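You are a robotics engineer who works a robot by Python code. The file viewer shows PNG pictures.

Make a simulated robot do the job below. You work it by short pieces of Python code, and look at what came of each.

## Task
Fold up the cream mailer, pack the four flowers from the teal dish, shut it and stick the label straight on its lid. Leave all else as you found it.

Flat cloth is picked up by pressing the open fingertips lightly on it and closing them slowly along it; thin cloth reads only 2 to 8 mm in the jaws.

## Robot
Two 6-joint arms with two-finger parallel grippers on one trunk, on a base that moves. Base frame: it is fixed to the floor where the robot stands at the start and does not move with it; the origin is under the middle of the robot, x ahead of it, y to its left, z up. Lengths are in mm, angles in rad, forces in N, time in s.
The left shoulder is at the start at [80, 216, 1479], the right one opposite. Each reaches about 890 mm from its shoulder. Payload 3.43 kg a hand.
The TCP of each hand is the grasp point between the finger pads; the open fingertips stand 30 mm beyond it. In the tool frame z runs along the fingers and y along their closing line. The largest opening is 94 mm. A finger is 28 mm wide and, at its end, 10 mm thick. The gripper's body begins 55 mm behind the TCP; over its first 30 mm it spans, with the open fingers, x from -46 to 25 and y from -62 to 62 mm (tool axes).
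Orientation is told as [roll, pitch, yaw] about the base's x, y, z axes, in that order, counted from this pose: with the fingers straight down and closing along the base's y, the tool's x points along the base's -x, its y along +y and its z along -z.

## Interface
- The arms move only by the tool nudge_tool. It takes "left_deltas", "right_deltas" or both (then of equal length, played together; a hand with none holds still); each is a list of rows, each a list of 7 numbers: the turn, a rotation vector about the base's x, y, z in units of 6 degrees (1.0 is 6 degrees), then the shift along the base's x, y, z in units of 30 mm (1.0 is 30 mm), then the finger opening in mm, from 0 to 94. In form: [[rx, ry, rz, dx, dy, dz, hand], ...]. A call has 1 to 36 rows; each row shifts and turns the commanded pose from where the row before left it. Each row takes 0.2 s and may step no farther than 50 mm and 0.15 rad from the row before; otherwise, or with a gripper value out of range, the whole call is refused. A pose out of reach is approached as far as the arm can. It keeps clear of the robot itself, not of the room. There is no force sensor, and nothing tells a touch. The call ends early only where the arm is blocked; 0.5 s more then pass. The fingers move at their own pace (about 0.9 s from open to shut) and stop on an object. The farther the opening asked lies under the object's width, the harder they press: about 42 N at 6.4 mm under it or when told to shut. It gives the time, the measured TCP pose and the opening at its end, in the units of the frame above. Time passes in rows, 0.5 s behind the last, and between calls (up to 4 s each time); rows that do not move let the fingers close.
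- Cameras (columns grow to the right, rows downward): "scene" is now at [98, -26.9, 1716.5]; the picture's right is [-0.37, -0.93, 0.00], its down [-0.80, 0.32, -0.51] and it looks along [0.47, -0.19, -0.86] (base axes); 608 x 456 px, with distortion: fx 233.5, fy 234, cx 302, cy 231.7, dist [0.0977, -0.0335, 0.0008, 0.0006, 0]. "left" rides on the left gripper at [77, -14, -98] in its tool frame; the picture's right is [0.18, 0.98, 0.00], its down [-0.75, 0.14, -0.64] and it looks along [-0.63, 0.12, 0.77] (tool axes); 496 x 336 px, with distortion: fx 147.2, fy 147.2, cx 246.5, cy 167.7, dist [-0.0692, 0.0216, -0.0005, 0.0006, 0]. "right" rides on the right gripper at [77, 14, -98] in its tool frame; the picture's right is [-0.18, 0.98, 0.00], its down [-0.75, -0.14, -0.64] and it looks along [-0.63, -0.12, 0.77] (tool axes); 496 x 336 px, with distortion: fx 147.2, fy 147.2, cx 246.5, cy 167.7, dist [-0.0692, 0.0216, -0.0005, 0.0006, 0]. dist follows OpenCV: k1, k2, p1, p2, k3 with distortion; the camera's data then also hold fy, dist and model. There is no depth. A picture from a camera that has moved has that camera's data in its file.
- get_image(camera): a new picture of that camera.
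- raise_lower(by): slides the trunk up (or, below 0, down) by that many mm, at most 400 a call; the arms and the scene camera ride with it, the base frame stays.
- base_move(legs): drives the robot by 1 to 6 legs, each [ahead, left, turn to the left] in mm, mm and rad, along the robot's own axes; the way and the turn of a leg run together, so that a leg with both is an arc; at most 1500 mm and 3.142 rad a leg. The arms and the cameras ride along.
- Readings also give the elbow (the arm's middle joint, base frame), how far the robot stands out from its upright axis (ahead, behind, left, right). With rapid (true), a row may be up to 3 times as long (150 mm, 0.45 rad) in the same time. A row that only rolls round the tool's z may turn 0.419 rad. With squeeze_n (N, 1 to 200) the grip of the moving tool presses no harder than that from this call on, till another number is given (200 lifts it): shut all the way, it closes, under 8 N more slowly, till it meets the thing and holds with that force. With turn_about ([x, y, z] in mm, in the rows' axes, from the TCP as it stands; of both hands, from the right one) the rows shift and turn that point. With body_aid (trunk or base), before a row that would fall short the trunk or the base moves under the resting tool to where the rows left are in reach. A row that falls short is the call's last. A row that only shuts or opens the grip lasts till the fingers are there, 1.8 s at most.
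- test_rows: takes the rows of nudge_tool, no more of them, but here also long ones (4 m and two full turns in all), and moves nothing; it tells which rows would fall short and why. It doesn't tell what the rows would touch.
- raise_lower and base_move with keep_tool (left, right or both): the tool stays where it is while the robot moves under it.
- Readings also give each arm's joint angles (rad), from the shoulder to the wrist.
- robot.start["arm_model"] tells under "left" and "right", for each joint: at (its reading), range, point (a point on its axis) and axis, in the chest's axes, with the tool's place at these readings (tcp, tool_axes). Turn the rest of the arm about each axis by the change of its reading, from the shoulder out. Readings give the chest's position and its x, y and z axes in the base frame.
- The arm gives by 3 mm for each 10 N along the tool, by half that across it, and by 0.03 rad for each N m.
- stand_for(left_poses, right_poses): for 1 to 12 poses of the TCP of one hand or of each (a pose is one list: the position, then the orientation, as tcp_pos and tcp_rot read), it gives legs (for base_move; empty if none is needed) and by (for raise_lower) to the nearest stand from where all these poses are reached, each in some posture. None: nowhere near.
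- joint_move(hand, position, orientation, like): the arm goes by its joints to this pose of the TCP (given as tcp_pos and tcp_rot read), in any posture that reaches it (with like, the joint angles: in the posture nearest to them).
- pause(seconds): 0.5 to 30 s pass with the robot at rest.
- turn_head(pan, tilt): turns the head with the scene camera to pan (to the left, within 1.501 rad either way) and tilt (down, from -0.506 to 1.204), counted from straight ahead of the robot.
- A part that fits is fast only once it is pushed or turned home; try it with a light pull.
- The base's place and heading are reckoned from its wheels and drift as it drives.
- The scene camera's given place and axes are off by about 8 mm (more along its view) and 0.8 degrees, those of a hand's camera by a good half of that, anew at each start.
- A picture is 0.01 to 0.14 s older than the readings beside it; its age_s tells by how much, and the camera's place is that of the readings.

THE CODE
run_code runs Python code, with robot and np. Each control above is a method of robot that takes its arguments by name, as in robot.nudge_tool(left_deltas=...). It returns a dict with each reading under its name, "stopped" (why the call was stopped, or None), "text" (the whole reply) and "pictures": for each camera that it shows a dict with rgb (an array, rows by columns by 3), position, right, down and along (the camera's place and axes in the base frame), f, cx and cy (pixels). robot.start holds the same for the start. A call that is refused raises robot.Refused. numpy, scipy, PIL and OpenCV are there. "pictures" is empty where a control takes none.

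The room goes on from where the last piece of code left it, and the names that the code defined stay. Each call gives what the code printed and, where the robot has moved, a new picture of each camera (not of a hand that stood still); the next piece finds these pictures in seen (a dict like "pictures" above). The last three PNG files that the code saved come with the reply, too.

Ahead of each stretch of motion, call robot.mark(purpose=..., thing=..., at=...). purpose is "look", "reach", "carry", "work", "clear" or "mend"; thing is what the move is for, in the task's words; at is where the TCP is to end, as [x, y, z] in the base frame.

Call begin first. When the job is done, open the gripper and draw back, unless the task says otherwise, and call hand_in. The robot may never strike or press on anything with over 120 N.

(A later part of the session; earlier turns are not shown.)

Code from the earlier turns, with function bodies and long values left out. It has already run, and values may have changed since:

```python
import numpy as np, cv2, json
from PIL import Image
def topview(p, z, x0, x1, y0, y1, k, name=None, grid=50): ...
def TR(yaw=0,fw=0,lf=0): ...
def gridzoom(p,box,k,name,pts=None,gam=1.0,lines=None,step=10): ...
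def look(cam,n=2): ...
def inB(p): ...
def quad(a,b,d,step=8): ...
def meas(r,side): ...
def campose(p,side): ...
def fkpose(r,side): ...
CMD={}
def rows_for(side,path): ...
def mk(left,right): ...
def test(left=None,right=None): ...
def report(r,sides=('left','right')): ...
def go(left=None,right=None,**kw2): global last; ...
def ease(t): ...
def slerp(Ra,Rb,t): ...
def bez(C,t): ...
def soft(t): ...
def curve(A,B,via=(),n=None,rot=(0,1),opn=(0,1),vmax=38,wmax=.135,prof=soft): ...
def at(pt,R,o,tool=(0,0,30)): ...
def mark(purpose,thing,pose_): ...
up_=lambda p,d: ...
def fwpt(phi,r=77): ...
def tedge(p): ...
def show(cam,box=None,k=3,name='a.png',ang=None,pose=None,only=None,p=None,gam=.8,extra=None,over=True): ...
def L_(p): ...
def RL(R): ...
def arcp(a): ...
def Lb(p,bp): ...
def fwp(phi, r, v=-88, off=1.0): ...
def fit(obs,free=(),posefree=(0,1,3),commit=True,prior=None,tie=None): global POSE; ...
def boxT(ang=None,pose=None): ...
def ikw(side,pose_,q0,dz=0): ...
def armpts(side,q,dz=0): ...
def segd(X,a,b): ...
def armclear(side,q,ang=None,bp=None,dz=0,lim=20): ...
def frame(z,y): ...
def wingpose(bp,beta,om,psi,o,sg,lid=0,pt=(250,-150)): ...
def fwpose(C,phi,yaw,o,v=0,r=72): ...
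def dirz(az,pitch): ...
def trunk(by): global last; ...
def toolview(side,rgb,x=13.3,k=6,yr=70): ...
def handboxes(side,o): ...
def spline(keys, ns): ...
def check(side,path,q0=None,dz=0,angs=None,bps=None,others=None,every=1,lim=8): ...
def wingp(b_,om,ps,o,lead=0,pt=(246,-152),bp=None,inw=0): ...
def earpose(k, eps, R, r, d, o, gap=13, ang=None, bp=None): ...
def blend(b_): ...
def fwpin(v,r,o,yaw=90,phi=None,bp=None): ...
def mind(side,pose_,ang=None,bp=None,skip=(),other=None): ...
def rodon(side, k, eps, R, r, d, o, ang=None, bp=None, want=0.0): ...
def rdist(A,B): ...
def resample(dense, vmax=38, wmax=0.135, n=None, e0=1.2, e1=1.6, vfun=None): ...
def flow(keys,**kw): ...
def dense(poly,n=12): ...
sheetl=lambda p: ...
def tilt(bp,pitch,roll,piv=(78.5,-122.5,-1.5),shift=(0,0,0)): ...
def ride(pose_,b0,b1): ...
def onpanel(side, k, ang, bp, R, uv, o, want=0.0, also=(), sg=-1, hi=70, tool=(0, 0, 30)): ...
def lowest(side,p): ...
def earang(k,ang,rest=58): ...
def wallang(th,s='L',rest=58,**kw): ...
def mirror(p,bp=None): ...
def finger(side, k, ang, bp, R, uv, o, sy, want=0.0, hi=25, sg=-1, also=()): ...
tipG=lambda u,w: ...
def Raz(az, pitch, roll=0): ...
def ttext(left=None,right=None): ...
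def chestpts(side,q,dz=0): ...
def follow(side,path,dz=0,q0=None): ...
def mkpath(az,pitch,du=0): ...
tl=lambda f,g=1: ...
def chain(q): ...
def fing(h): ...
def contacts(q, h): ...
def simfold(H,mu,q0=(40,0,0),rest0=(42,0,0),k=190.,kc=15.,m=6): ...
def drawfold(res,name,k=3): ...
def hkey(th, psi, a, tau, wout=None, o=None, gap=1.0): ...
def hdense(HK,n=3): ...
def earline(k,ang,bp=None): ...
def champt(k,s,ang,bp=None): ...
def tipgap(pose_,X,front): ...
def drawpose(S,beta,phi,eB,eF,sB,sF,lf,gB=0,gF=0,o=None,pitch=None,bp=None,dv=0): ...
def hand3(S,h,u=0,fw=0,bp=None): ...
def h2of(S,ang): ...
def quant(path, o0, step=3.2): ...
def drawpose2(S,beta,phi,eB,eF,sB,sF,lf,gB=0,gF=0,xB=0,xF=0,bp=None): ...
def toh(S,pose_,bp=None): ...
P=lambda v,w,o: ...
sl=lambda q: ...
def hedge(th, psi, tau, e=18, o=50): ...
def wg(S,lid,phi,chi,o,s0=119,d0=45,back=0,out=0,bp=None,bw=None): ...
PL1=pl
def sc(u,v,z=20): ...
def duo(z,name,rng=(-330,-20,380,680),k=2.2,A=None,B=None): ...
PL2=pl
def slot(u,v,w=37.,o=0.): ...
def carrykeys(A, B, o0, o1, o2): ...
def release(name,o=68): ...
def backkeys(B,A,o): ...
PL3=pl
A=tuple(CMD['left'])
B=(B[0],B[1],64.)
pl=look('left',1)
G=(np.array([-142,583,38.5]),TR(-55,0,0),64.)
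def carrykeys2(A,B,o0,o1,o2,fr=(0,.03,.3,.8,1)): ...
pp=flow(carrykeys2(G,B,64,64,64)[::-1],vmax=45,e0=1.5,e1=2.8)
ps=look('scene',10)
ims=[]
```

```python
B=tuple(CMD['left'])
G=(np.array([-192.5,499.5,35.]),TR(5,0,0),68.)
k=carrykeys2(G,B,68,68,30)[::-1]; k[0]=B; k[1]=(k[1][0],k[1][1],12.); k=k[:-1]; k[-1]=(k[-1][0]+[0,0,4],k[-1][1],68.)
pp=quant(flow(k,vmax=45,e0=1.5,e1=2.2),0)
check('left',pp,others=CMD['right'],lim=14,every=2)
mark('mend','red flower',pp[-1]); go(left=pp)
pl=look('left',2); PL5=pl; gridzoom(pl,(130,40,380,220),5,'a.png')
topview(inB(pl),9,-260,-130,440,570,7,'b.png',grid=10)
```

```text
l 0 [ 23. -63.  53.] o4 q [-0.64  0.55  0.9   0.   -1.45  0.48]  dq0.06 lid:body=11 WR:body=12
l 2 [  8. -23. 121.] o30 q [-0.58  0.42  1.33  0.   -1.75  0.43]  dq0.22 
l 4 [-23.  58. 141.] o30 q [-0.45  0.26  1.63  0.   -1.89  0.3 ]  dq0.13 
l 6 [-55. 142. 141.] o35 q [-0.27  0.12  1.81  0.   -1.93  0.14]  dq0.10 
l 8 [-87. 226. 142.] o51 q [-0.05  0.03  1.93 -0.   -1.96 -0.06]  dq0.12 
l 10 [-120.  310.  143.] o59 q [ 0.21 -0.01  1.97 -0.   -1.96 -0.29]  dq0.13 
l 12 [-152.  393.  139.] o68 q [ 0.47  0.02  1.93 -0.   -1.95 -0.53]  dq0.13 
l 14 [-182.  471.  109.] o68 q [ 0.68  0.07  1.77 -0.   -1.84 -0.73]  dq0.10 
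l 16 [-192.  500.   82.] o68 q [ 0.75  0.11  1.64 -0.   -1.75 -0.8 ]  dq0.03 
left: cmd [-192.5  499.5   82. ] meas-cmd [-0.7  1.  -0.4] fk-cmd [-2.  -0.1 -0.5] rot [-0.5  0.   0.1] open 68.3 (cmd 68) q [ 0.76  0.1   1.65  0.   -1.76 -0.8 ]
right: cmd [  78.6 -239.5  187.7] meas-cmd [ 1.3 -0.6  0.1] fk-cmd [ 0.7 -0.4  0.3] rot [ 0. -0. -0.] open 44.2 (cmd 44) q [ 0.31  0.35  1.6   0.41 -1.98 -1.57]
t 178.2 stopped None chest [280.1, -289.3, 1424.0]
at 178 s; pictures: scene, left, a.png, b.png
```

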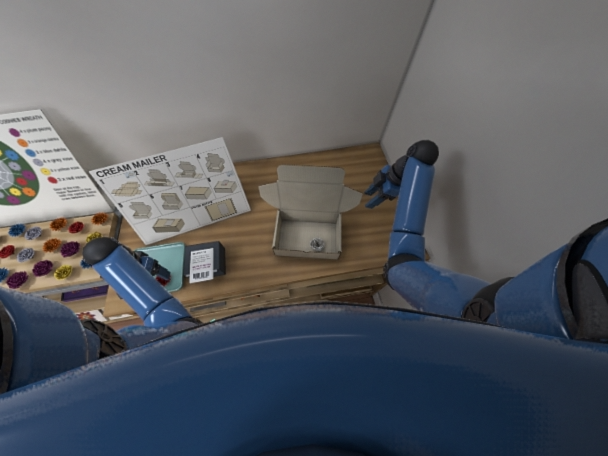

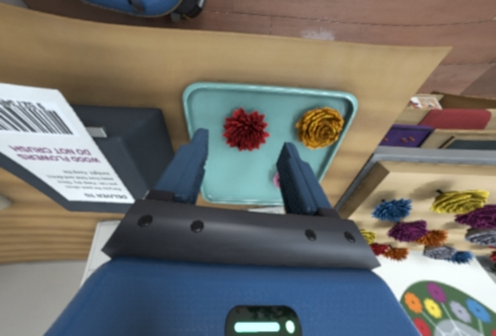

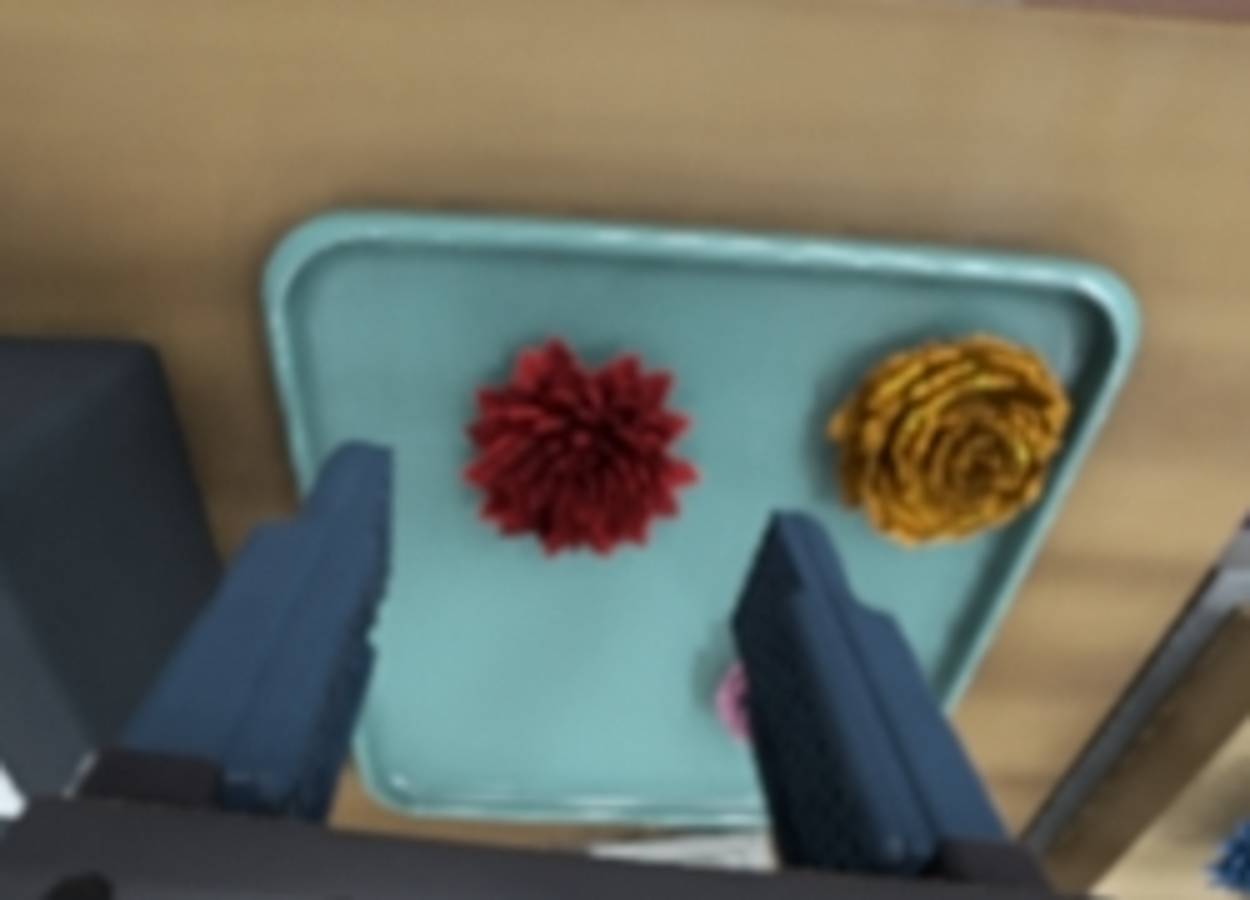

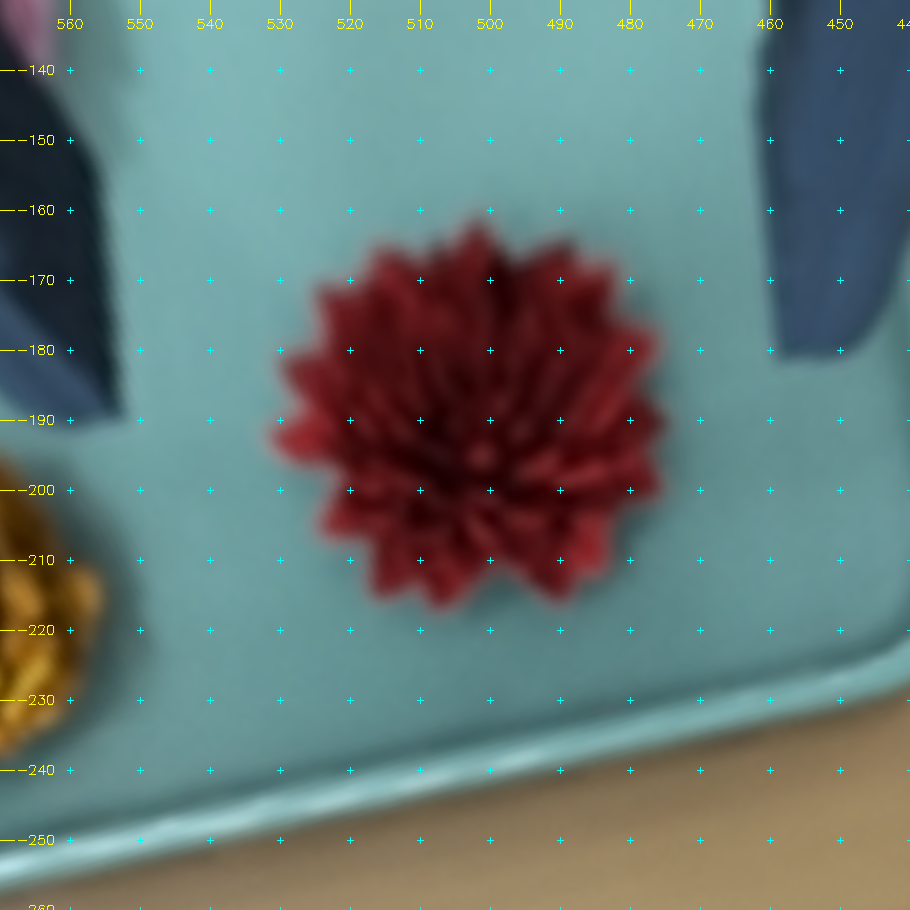

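```python
G=(np.array([-190.3,501.3,34.3]),TR(5,0,0),68.)
pp=curve(tuple(CMD['left']),G,via=[np.array([-190.3,501.3,60.])],vmax=22)+[(G[0],G[1],0.)]
mark('mend','red flower',G); go(left=pp,squeeze_n=7)
pl=look('left',2); PL6=pl; gridzoom(pl,(180,90,320,200),8,'a.png')
```

```text
left: cmd [-190.3  501.3   34.3] meas-cmd [-1.5 -0.7  0.1] fk-cmd [-1.4 -0.9  0.4] rot [-0.1 -0.1  0.1] open 53.7 (cmd 0) q [ 0.76  0.11  1.49  0.   -1.6  -0.8 ]
right: cmd [  78.6 -239.5  187.7] meas-cmd [ 1.  -0.9  0.1] fk-cmd [ 0.3 -1.1  0.6] rot [ 0. -0. -0.] open 44.2 (cmd 44) q [ 0.31  0.35  1.6   0.41 -1.98 -1.57]
t 180.6 stopped None chest [279.8, -290.3, 1424.2]
at 181 s; pictures: scene, left, a.png
```

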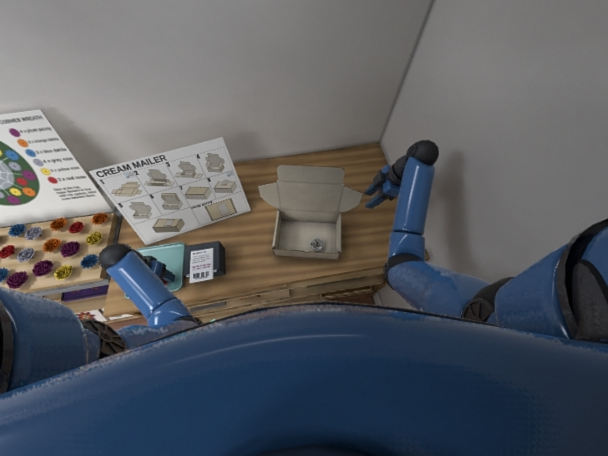

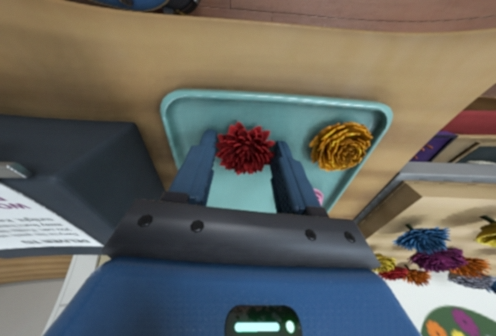

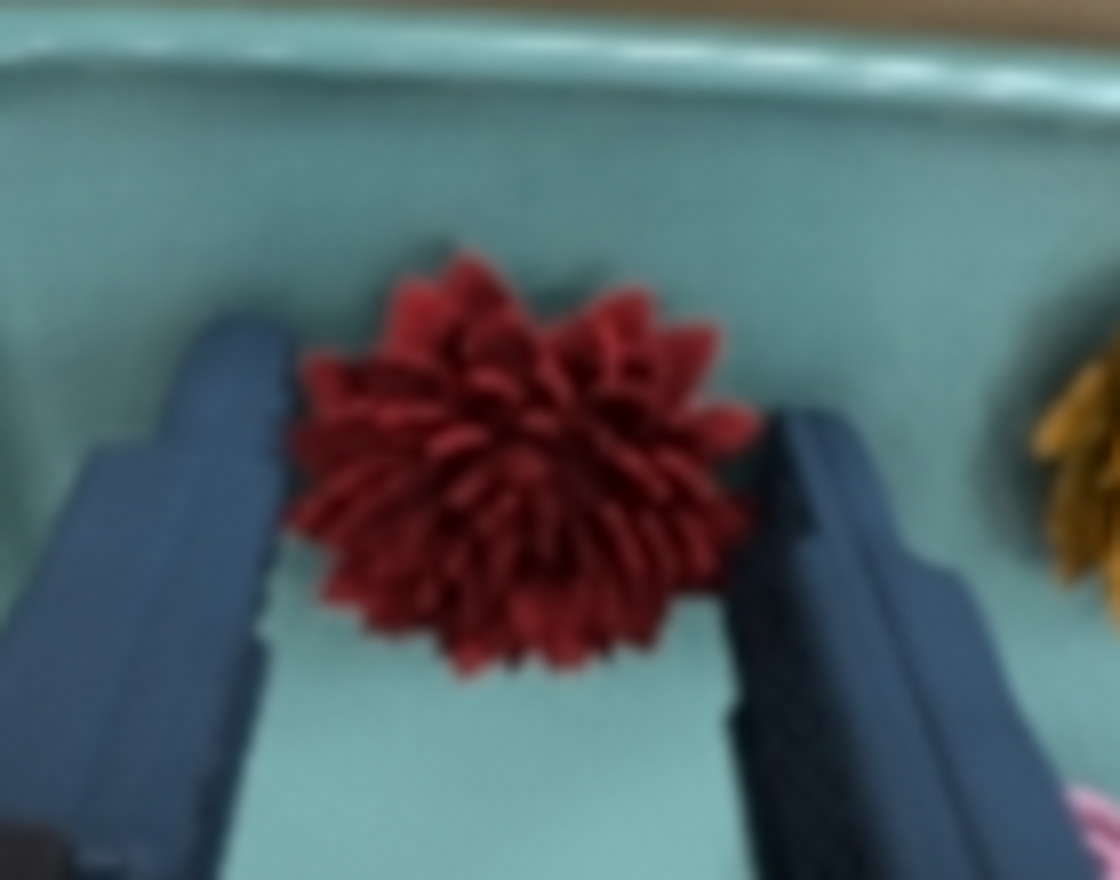

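```python
A=tuple(CMD['left'])
pp=[up_(A,[0,0,z]) for z in (4,13,24,30)]
mark('carry','red flower',pp[-1]); go(left=pp)
pl=look('left',2); gridzoom(pl,(180,90,320,200),8,'a.png')
```

```text
left: cmd [-190.3  501.3   64.3] meas-cmd [ 0.4 -0.7 -1.2] fk-cmd [-0.7 -0.7 -0.2] rot [-0.1 -0.1  0.1] open 53.6 (cmd 0) q [ 0.75  0.11  1.59  0.   -1.69 -0.8 ]
right: cmd [  78.6 -239.5  187.7] meas-cmd [ 1.3 -0.6  0.1] fk-cmd [ 0.6 -0.2  0.6] rot [ 0. -0. -0.] open 44.2 (cmd 44) q [ 0.31  0.35  1.6   0.41 -1.98 -1.57]
t 181.8 stopped None chest [279.9, -289.1, 1424.3]
at 182 s; pictures: scene, left, a.png
```

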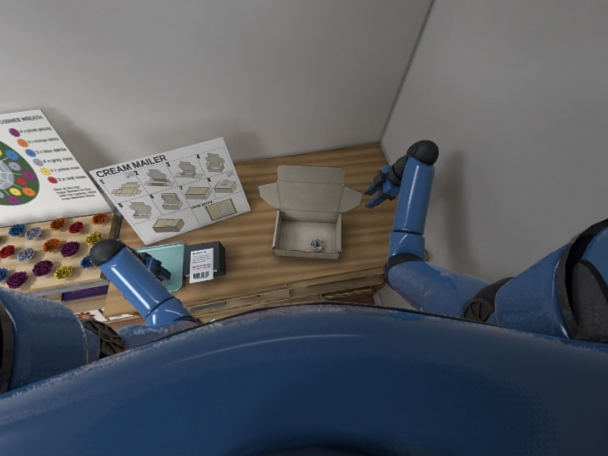

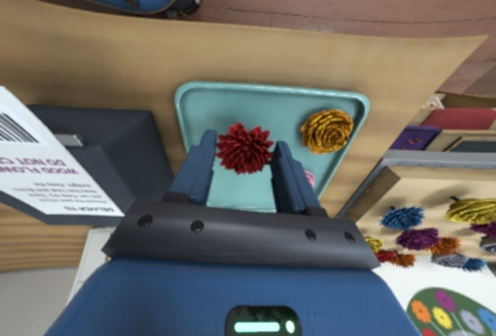

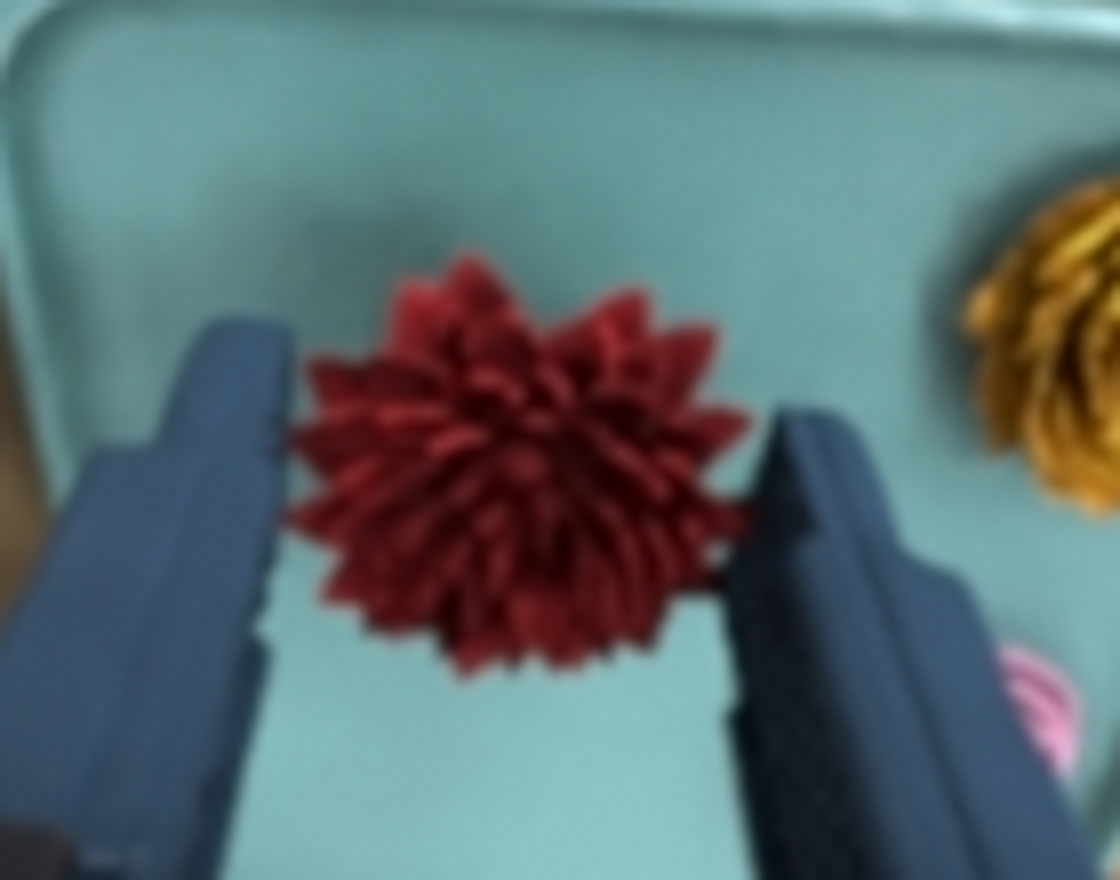

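```python
A=tuple(CMD['left']); B=slot(31,-42,34.0)
k=carrykeys(A,B,0,0,0); k[1]=up_(k[1],[0,0,14])
pp=flow(k,vmax=41,e0=2.2,e1=3.0)
check('left',pp[-5:],others=CMD['right'],lim=12)
mark('carry','red flower',pp[-1]); go(left=pp)
pl=look('left',1); gridzoom(pl,(130,0,380,220),4,'a.png')
```

```text
l 0 [  9. -25. 120.] o0 q [-0.59  0.42  1.31  0.   -1.74  0.43]  dq1.34 
l 1 [ 20. -54.  93.] o0 q [-0.63  0.5   1.11  0.   -1.61  0.47]  dq0.20 
l 2 [ 24. -64.  61.] o0 q [-0.64  0.55  0.93  0.   -1.48  0.48]  dq0.18 lid:body=11
l 3 [ 23. -62.  41.] o0 q [-0.64  0.56  0.84  0.   -1.4   0.48]  dq0.10 floor:f-=11 lid:body=10 WR:body=12
l 4 [ 23. -61.  34.] o0 q [-0.64  0.57  0.8   0.   -1.37  0.48]  dq0.03 floor:f-=4 lid:body=10 WR:body=12
left: cmd [ 22.8 -61.2  34. ] meas-cmd [ 0.2 -1.3 -0.6] fk-cmd [-0.2 -0.8  1.2] rot [ 0.2  0.1 -0. ] open 53.6 (cmd 0) q [-0.64  0.56  0.81 -0.   -1.38  0.48]
right: cmd [  78.6 -239.5  187.7] meas-cmd [ 1.3 -0.7 -0. ] fk-cmd [ 0.7 -0.3  0.6] rot [ 0. -0. -0.] open 44.2 (cmd 44) q [ 0.31  0.35  1.6   0.41 -1.98 -1.57]
t 186.0 stopped None chest [280.1, -289.3, 1424.3]
at 186 s; pictures: scene, left, a.png
```

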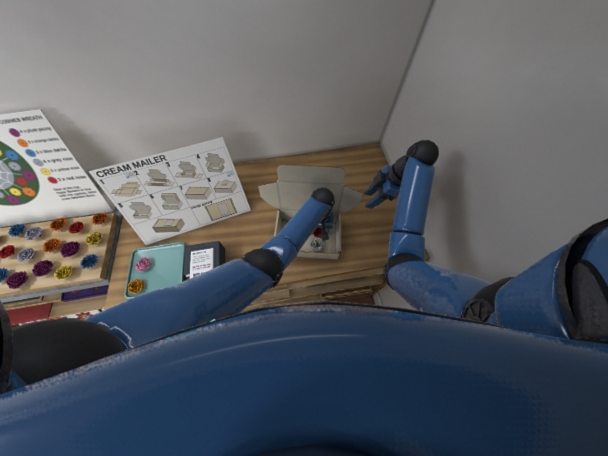

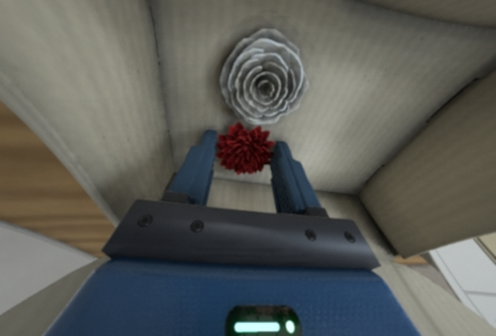

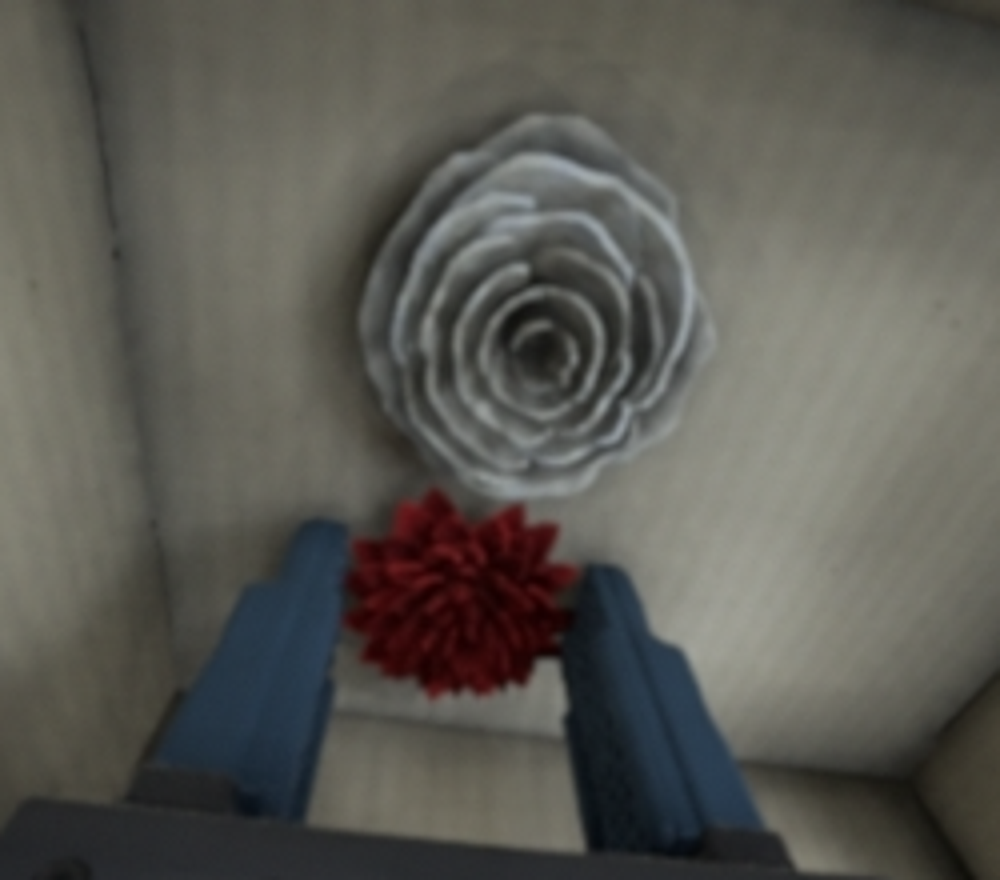

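```python
B=tuple(CMD['left']); B=(B[0],B[1],66.)
G=(np.array([-140.5,584.5,35.5]),TR(-58,0,0),66.)
k=carrykeys2(G,B,66,66,66)[::-1]; k[-2]=(k[-2][0]+[0,0,-6],k[-2][1],66.)
pp=flow(k,vmax=45,e0=1.5,e1=3.2)
check('left',pp[-6:],lim=14)
mark('clear','red flower',B); go(left=[B])
mark('reach','pink flower',G); go(left=pp+[(G[0],G[1],0.)])
pl=look('left',2); PL7=pl; gridzoom(pl,(130,40,380,220),5,'a.png')
show('scene',(235,150,415,275),7,'b.png')
```

```text
l 0 [-118.  494.  133.] o66 q [ 0.61  0.25  1.61 -0.   -1.86 -1.68]  dq2.16 
l 1 [-128.  535.  119.] o66 q [ 0.69  0.31  1.49 -0.   -1.79 -1.81]  dq0.13 
l 2 [-137.  571.   94.] o66 q [ 0.76  0.37  1.32 -0.   -1.69 -1.9 ]  dq0.16 
l 3 [-141.  586.   63.] o66 q [ 0.78  0.4   1.17 -0.   -1.57 -1.93]  dq0.15 
l 4 [-141.  585.   42.] o66 q [ 0.78  0.41  1.09 -0.   -1.5  -1.93]  dq0.08 
l 5 [-140.  584.   36.] o66 q [ 0.78  0.42  1.06 -0.   -1.48 -1.92]  dq0.03 
left: cmd [ 22.8 -61.2  34. ] meas-cmd [ 0.2 -1.3 -0.9] fk-cmd [-0.2 -1.   1. ] rot [ 0.2  0.1 -0. ] open 65.6 (cmd 66) q [-0.64  0.56  0.81 -0.   -1.38  0.48]
right: cmd [  78.6 -239.5  187.7] meas-cmd [ 1.2 -0.8  0.1] fk-cmd [ 0.6 -0.4  0.6] rot [ 0. -0. -0.] open 44.2 (cmd 44) q [ 0.31  0.35  1.6   0.41 -1.98 -1.57]
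t 186.8 stopped None chest [280.0, -289.4, 1424.3]
left: cmd [-140.5  584.5   35.5] meas-cmd [ 0.8 -2.4 -0.4] fk-cmd [ 0.5 -1.8  0. ] rot [ 0.  -0.2 -0.1] open 47.5 (cmd 0) q [ 0.78  0.41  1.08  0.   -1.48 -1.93]
right: cmd [  78.6 -239.5  187.7] meas-cmd [ 1.2 -0.5  0.1] fk-cmd [ 0.5 -0.2  0.6] rot [ 0. -0. -0.] open 44.2 (cmd 44) q [ 0.31  0.35  1.6   0.41 -1.98 -1.57]
t 193.5 stopped None chest [279.8, -289.2, 1424.3]
at 194 s; pictures: scene, left, a.png, b.png
```

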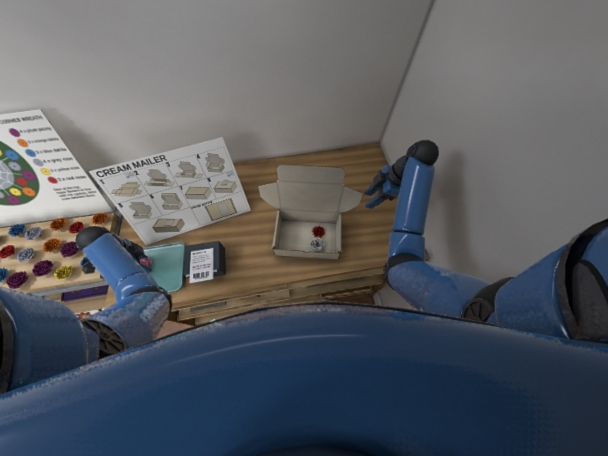

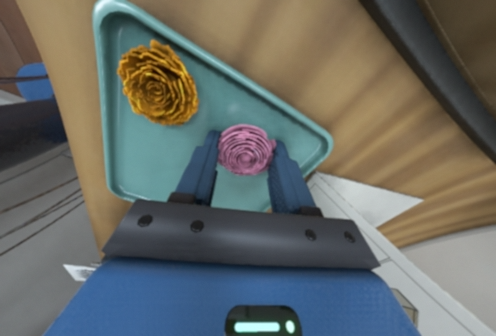

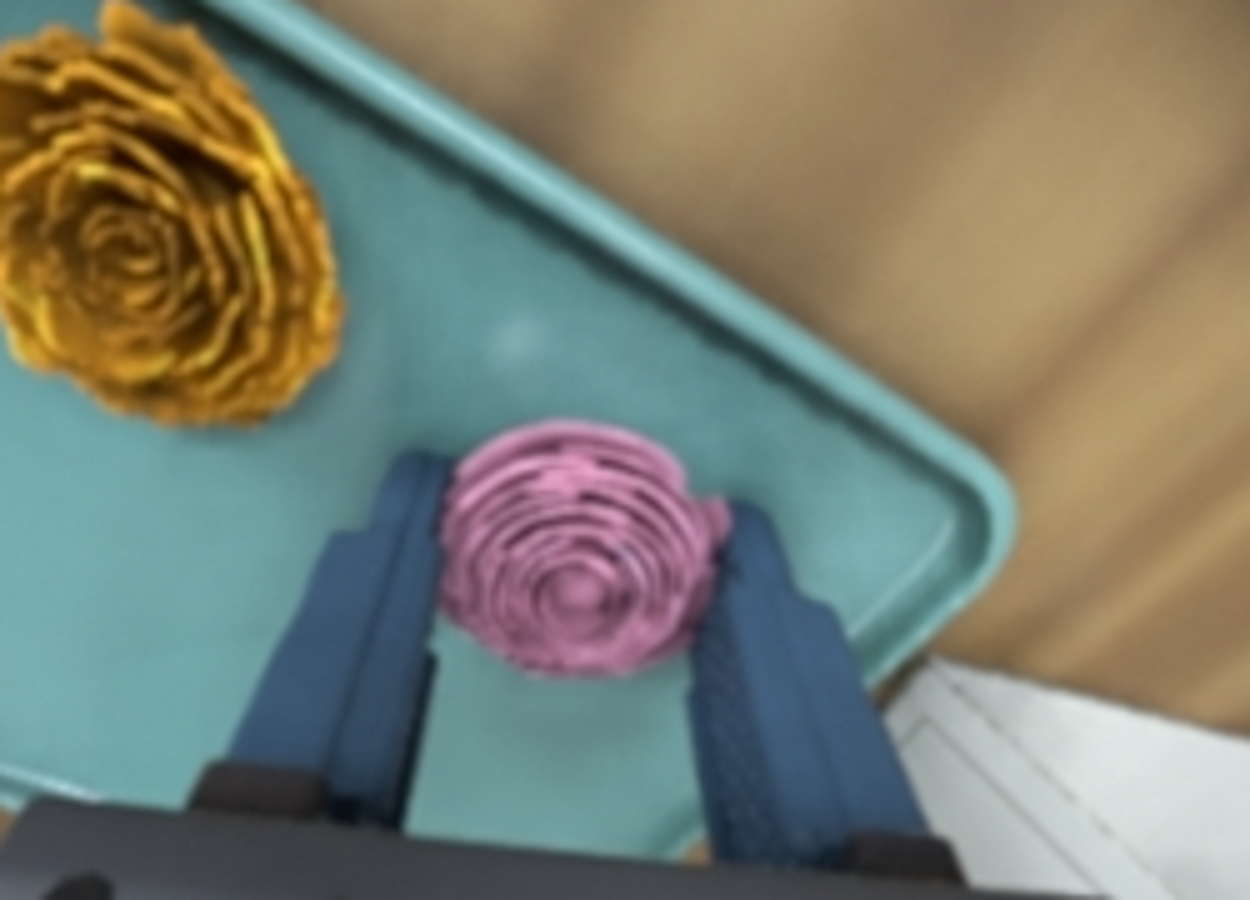

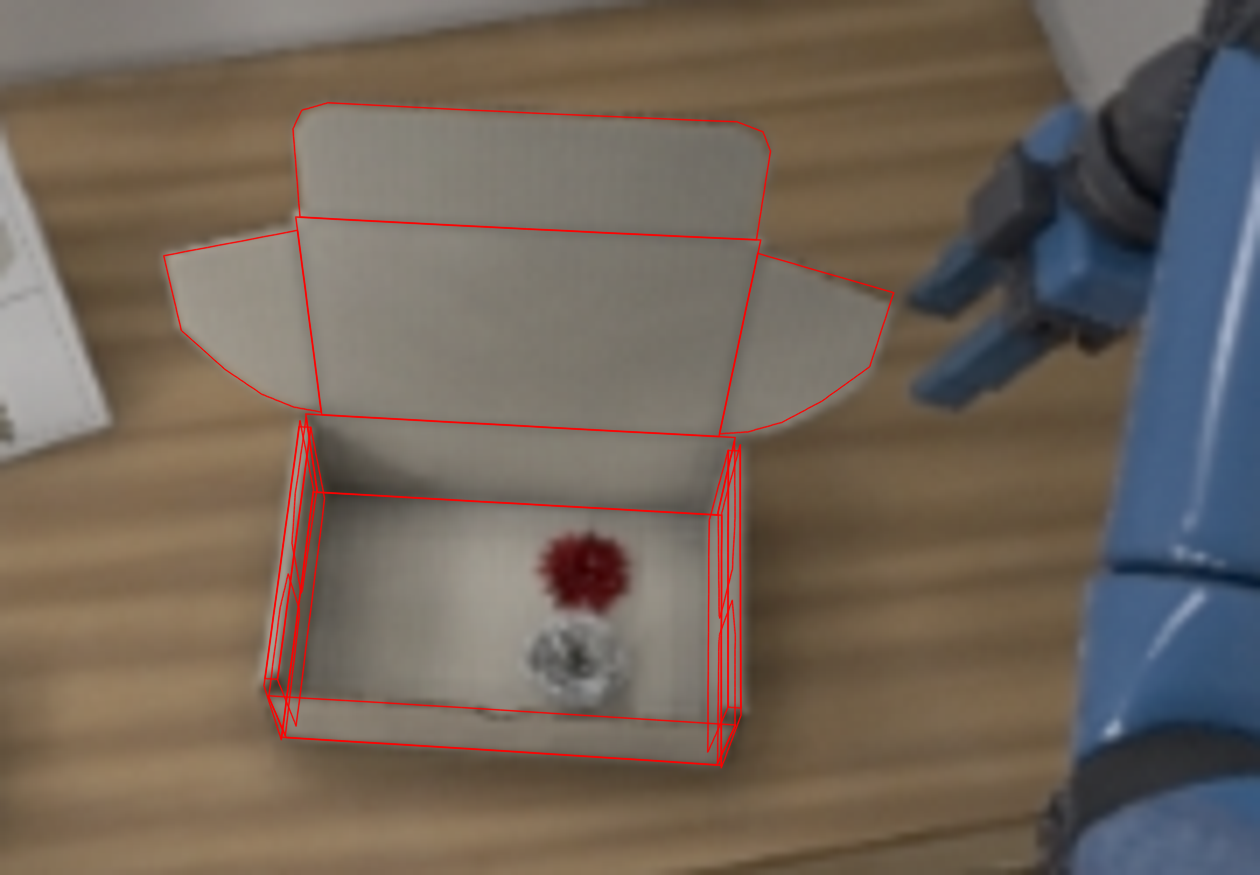

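```python
A=tuple(CMD['left']); B=slot(31,42,34.8)
pp=flow(carrykeys2(A,B,0,0,0),vmax=42,e0=2.6,e1=3.0)
check('left',pp[-7:],others=CMD['right'],lim=14)
mark('carry','pink flower',pp[-1]); go(left=pp)
pl=look('left',1); gridzoom(pl,(130,0,380,220),4,'a.png')
Image.fromarray(np.hstack([topview(inB(p_),13,-275,-165,530,635,6,grid=10) for p_ in (PL7,PL6)])).save('b.png')
```

```text
l 0 [ -9. 138. 140.] o0 q [-0.26  0.24  1.65  0.   -1.89  0.02]  dq1.95 
l 1 [  3.  99. 135.] o0 q [-0.34  0.29  1.56  0.   -1.85  0.16]  dq0.14 
l 2 [ 14.  61. 121.] o0 q [-0.42  0.34  1.44  0.   -1.79  0.26]  dq0.12 
l 3 [23. 31. 95.] o0 q [-0.47  0.39  1.29  0.   -1.68  0.32]  dq0.16 
l 4 [26. 21. 62.] o0 q [-0.49  0.42  1.14  0.   -1.56  0.33]  dq0.15 lid:body=12
l 5 [25. 22. 42.] o0 q [-0.49  0.43  1.06  0.   -1.49  0.33]  dq0.08 floor:f-=12 lid:body=10 WL:body=13
l 6 [25. 23. 35.] o0 q [-0.49  0.43  1.03  0.   -1.47  0.33]  dq0.03 floor:f-=5 lid:body=10 WL:body=12
left: cmd [24.9 22.8 34.8] meas-cmd [-0.1  0.6 -1.2] fk-cmd [-1.6  0.6 -1.3] rot [-0.1 -0.2 -0. ] open 47.5 (cmd 0) q [-0.48  0.42  1.04  0.   -1.47  0.33]
right: cmd [  78.6 -239.5  187.7] meas-cmd [ 1.2 -0.7 -0. ] fk-cmd [ 0.6 -0.3  0.6] rot [ 0. -0. -0.] open 44.2 (cmd 44) q [ 0.31  0.35  1.6   0.41 -1.98 -1.57]
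t 197.9 stopped None chest [280.0, -289.3, 1424.3]
at 198 s; pictures: scene, left, a.png, b.png
```

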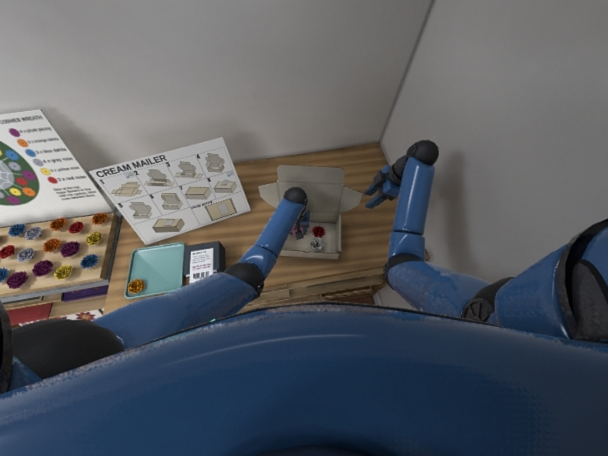

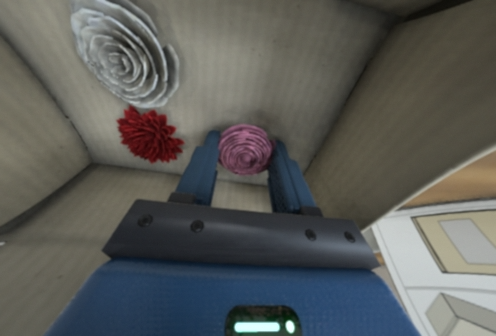

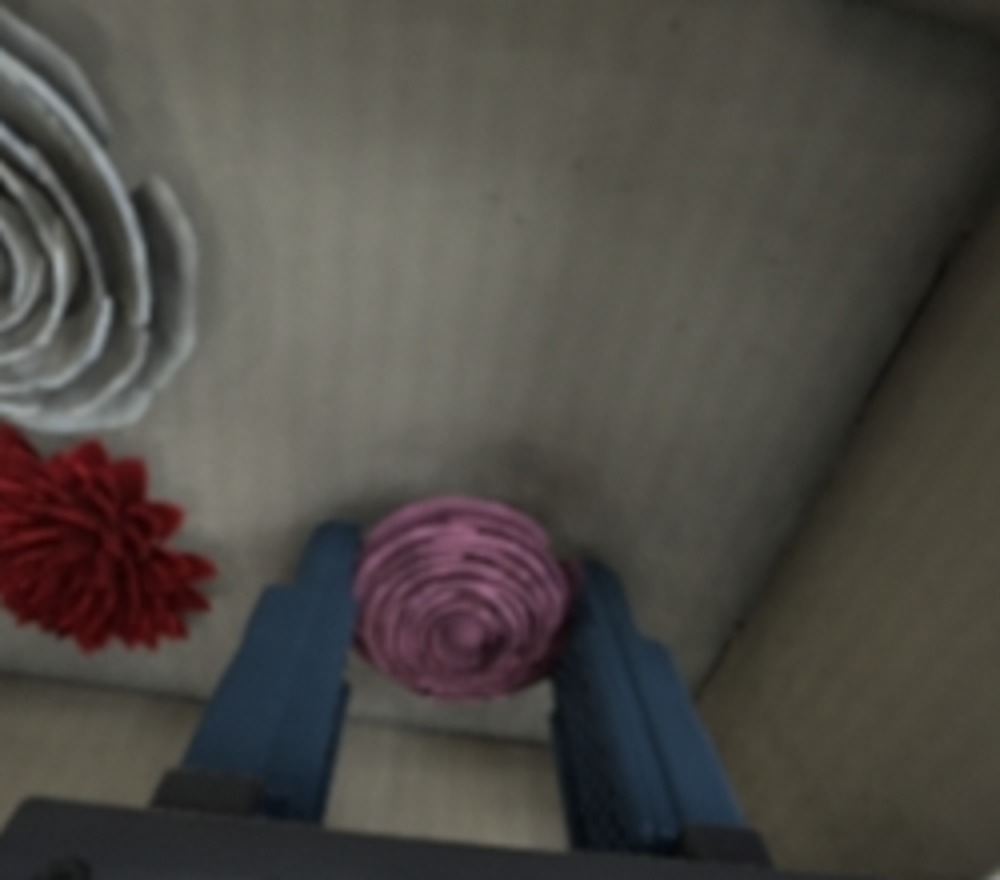

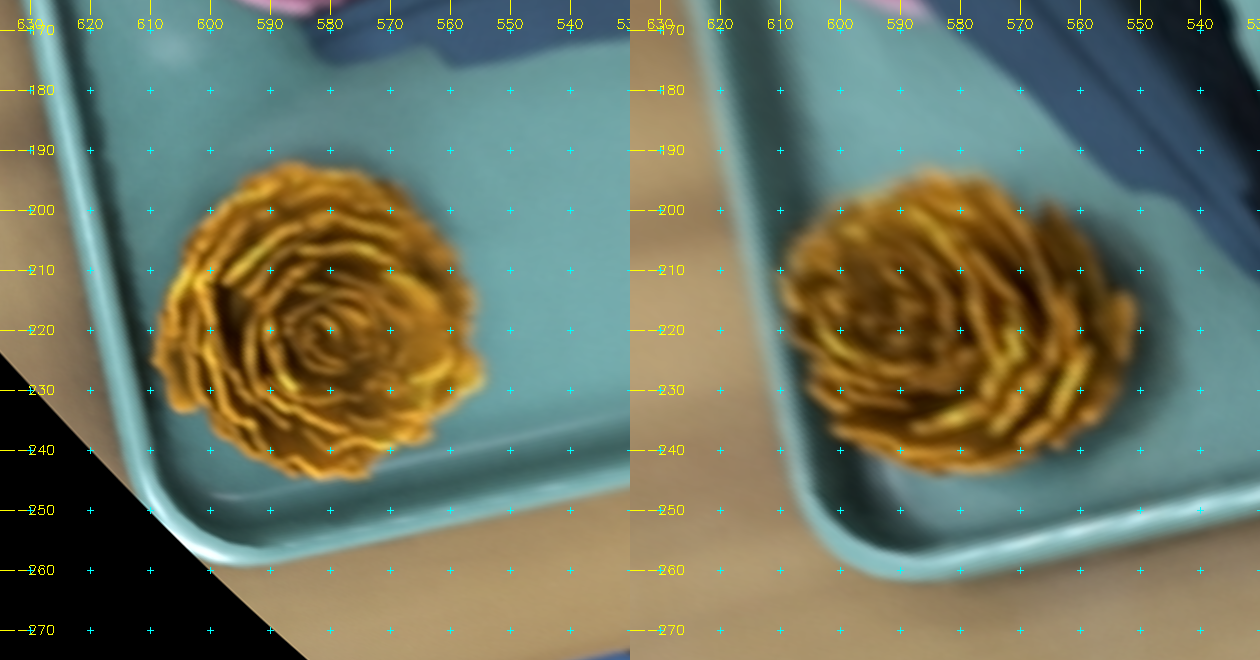

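```python
B=tuple(CMD['left']); B=(B[0],B[1],62.)
n_=np.array([.978,.208]); c_=np.array([-219,581.5]); Ro=TR(-78,0,0)
Q=lambda x,w,o=72.:(np.array([*(c_+n_*x),w]),Ro,o)
G0=Q(3,49)
k=carrykeys2(G0,B,72,72,62)[::-1]; k[0]=B; k[1]=(k[1][0],k[1][1],62.); k[-2]=Q(1,80)
pp=quant(flow(k,vmax=45,wmax=.14,e0=1.5,e1=2.4),62)
pp+=[Q(10,47.5),Q(18,47.5),Q(22,47.5),Q(20,43),Q(16.5,37.5),Q(15.5,35.5),Q(15.5,35.5,0.)]
check('left',pp,lim=14,every=3)
test(left=[B]+pp)
mark('clear','pink flower',B); go(left=[B])
mark('reach','orange flower',pp[-1]); go(left=pp)
pl=look('left',2); PL8=pl; gridzoom(pl,(130,40,380,220),5,'a.png')
show('scene',(235,150,415,275),7,'b.png')
```

```text
l 0 [26. 21. 49.] o62 q [-0.49  0.43  1.09  0.   -1.51  0.33]  dq0.05 lid:body=10 WL:body=13
l 3 [ -4.  90. 133.] o62 q [-0.37  0.28  1.58  0.   -1.85  0.18]  dq0.14 
l 6 [-55. 208. 141.] o62 q [-0.1   0.11  1.82 -0.   -1.94 -0.35]  dq0.21 
l 9 [-105.  324.  143.] o66 q [ 0.23  0.04  1.91 -0.   -1.96 -1.07]  dq0.25 
l 12 [-154.  439.  142.] o72 q [ 0.57  0.09  1.85 -0.   -1.94 -1.8 ]  dq0.24 
l 15 [-204.  553.  112.] o72 q [ 0.85  0.21  1.6  -0.   -1.81 -2.33]  dq0.13 
l 18 [-216.  582.   49.] o72 q [ 0.91  0.26  1.33 -0.   -1.6  -2.4 ]  dq0.03 
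l 21 [-197.  586.   48.] o72 q [ 0.88  0.3   1.27 -0.   -1.57 -2.37]  dq0.01 
l 24 [-204.  585.   36.] o72 q [ 0.89  0.3   1.24 -0.   -1.54 -2.38]  dq0.01 
l 25 [-204.  585.   36.] o0 q [ 0.89  0.3   1.24 -0.   -1.54 -2.38]  dq0.00 
left_deltas 27 rows, max step 42.9 mm 0.134 rad
every row is in reach
left: cmd [24.9 22.8 34.8] meas-cmd [-0.   0.5 -0.6] fk-cmd [-0.3  0.1  0.4] rot [-0.1 -0.2 -0. ] open 62.2 (cmd 62) q [-0.48  0.42  1.05  0.   -1.47  0.33]
right: cmd [  78.6 -239.5  187.7] meas-cmd [ 1.2 -0.7  0.1] fk-cmd [ 0.6 -0.3  0.6] rot [ 0. -0. -0.] open 44.2 (cmd 44) q [ 0.31  0.35  1.6   0.41 -1.98 -1.57]
t 198.7 stopped None chest [280.0, -289.3, 1424.3]
left: cmd [-203.8  584.7   35.5] meas-cmd [-0.3  0.1 -0.7] fk-cmd [-1.1  0.1  0.1] rot [-0.1  0.3  0.2] open 48.9 (cmd 0) q [ 0.89  0.3   1.24 -0.   -1.54 -2.39]
right: cmd [  78.6 -239.5  187.7] meas-cmd [ 1.2 -0.5  0.1] fk-cmd [ 0.6 -0.1  0.6] rot [ 0. -0. -0.] open 44.2 (cmd 44) q [ 0.31  0.35  1.6   0.41 -1.98 -1.57]
t 207.2 stopped None chest [279.9, -289.1, 1424.3]
at 207 s; pictures: scene, left, a.png, b.png
```

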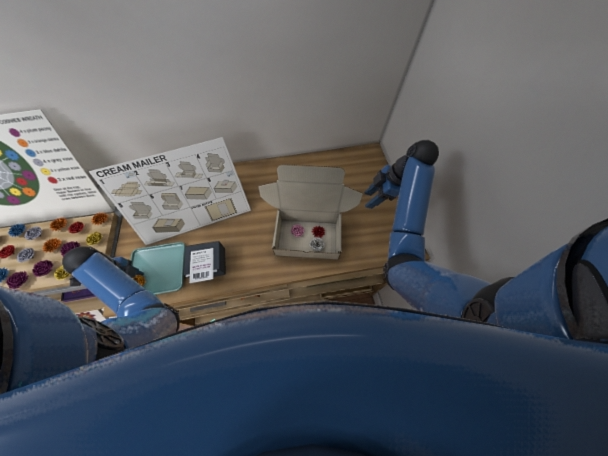

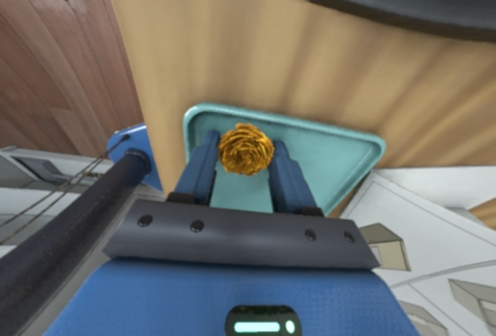

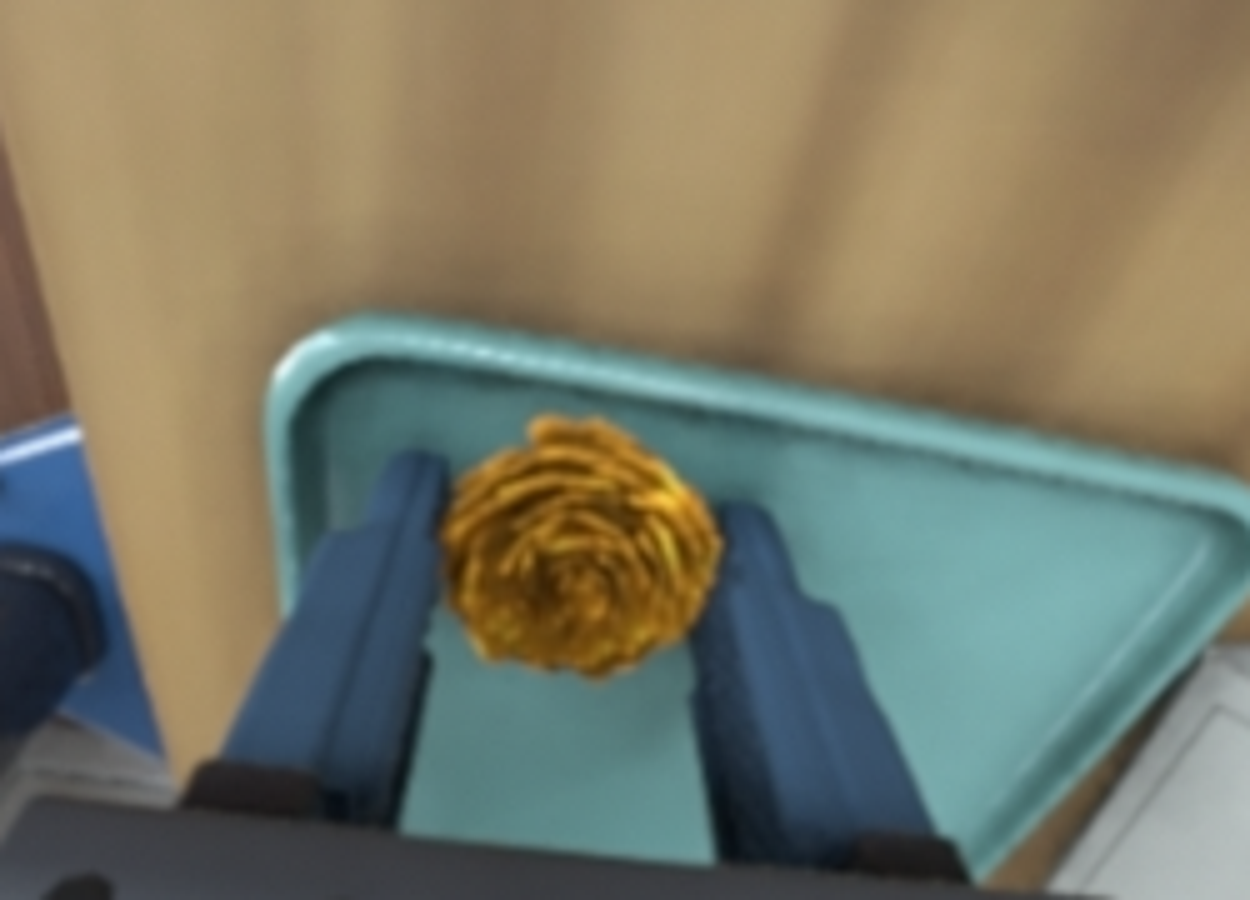

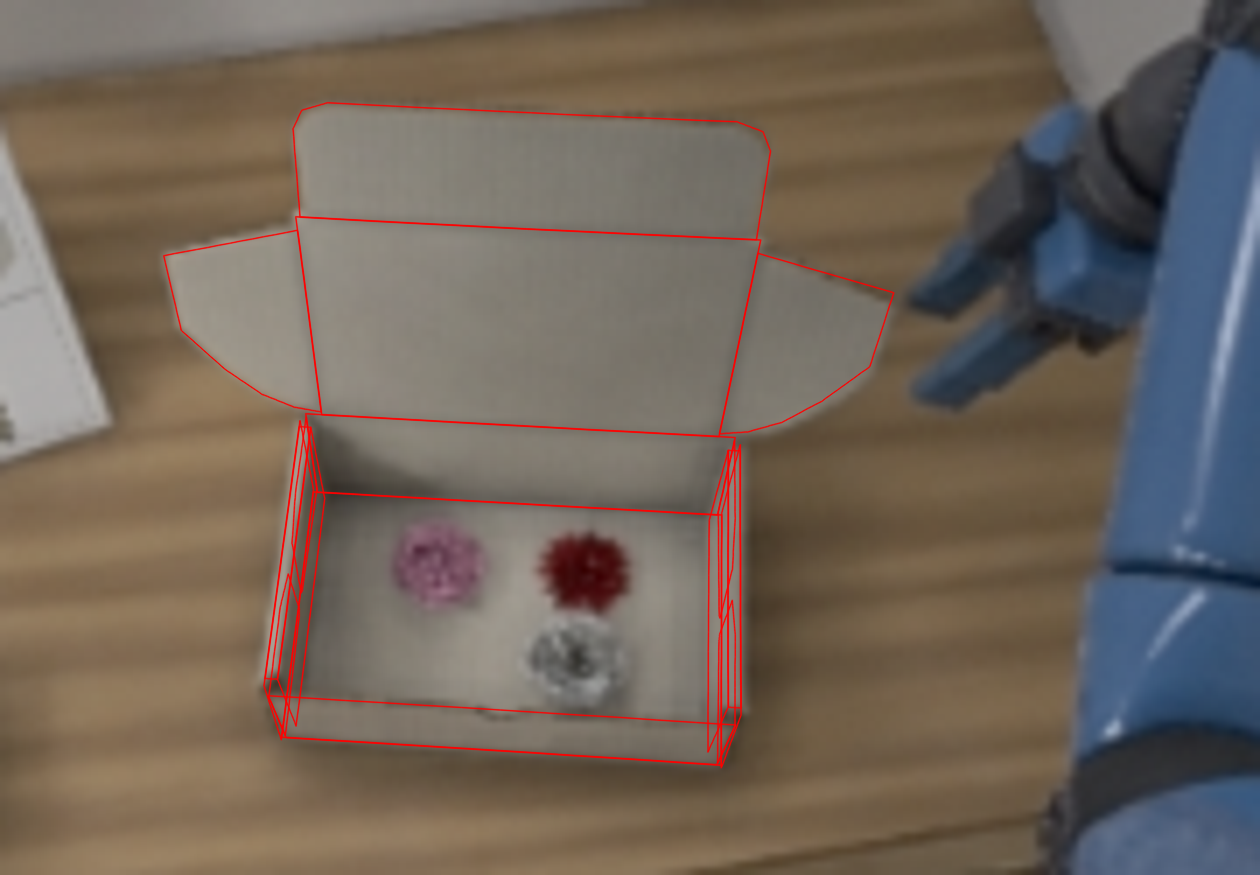

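```python
A=tuple(CMD['left']); B=slot(-27,42,35.2)
pp=flow(carrykeys2(A,B,0,0,0),vmax=42,wmax=.14,e0=2.6,e1=3.0)
check('left',pp[-7:],others=CMD['right'],lim=24)
mark('carry','orange flower',pp[-1]); go(left=pp)
pl=look('left',1); gridzoom(pl,(60,0,400,220),4,'a.png')
ps=look('scene',8); PS9=ps
topview(inB(ps),10,-280,-40,420,640,3.6,'b.png')
```

```text
l 0 [-68. 140. 140.] o0 q [-0.28  0.09  1.85  0.   -1.94  0.01]  dq2.39 
l 1 [-56. 101. 135.] o0 q [-0.37  0.13  1.78  0.   -1.91  0.17]  dq0.17 
l 2 [-45.  63. 122.] o0 q [-0.45  0.18  1.67  0.   -1.85  0.29]  dq0.12 
l 3 [-36.  33.  95.] o0 q [-0.51  0.23  1.52  0.   -1.75  0.36]  dq0.14 
l 4 [-32.  22.  63.] o0 q [-0.53  0.25  1.4   0.   -1.65  0.37]  dq0.13 
l 5 [-33.  23.  42.] o0 q [-0.53  0.25  1.33  0.   -1.58  0.37]  dq0.07 floor:f-=12 SL:body=22 IL:body=22
l 6 [-33.  24.  35.] o0 q [-0.53  0.25  1.31  0.   -1.56  0.37]  dq0.02 floor:f-=5 FEL:body=21 OL:body=22 SL:body=16 IL:body=16
left: cmd [-33.1  24.3  35.2] meas-cmd [ 1.8 -0.4  0.8] fk-cmd [-1.   1.2  1. ] rot [-0.1  0.1 -0. ] open 48.9 (cmd 0) q [-0.52  0.24  1.32  0.   -1.56  0.37]
right: cmd [  78.6 -239.5  187.7] meas-cmd [ 1.2 -0.8  0.1] fk-cmd [ 0.5 -0.3  0.6] rot [ 0. -0. -0.] open 44.2 (cmd 44) q [ 0.31  0.35  1.6   0.41 -1.98 -1.57]
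t 211.6 stopped None chest [279.9, -289.4, 1424.3]
at 212 s; pictures: scene, left, a.png, b.png
```

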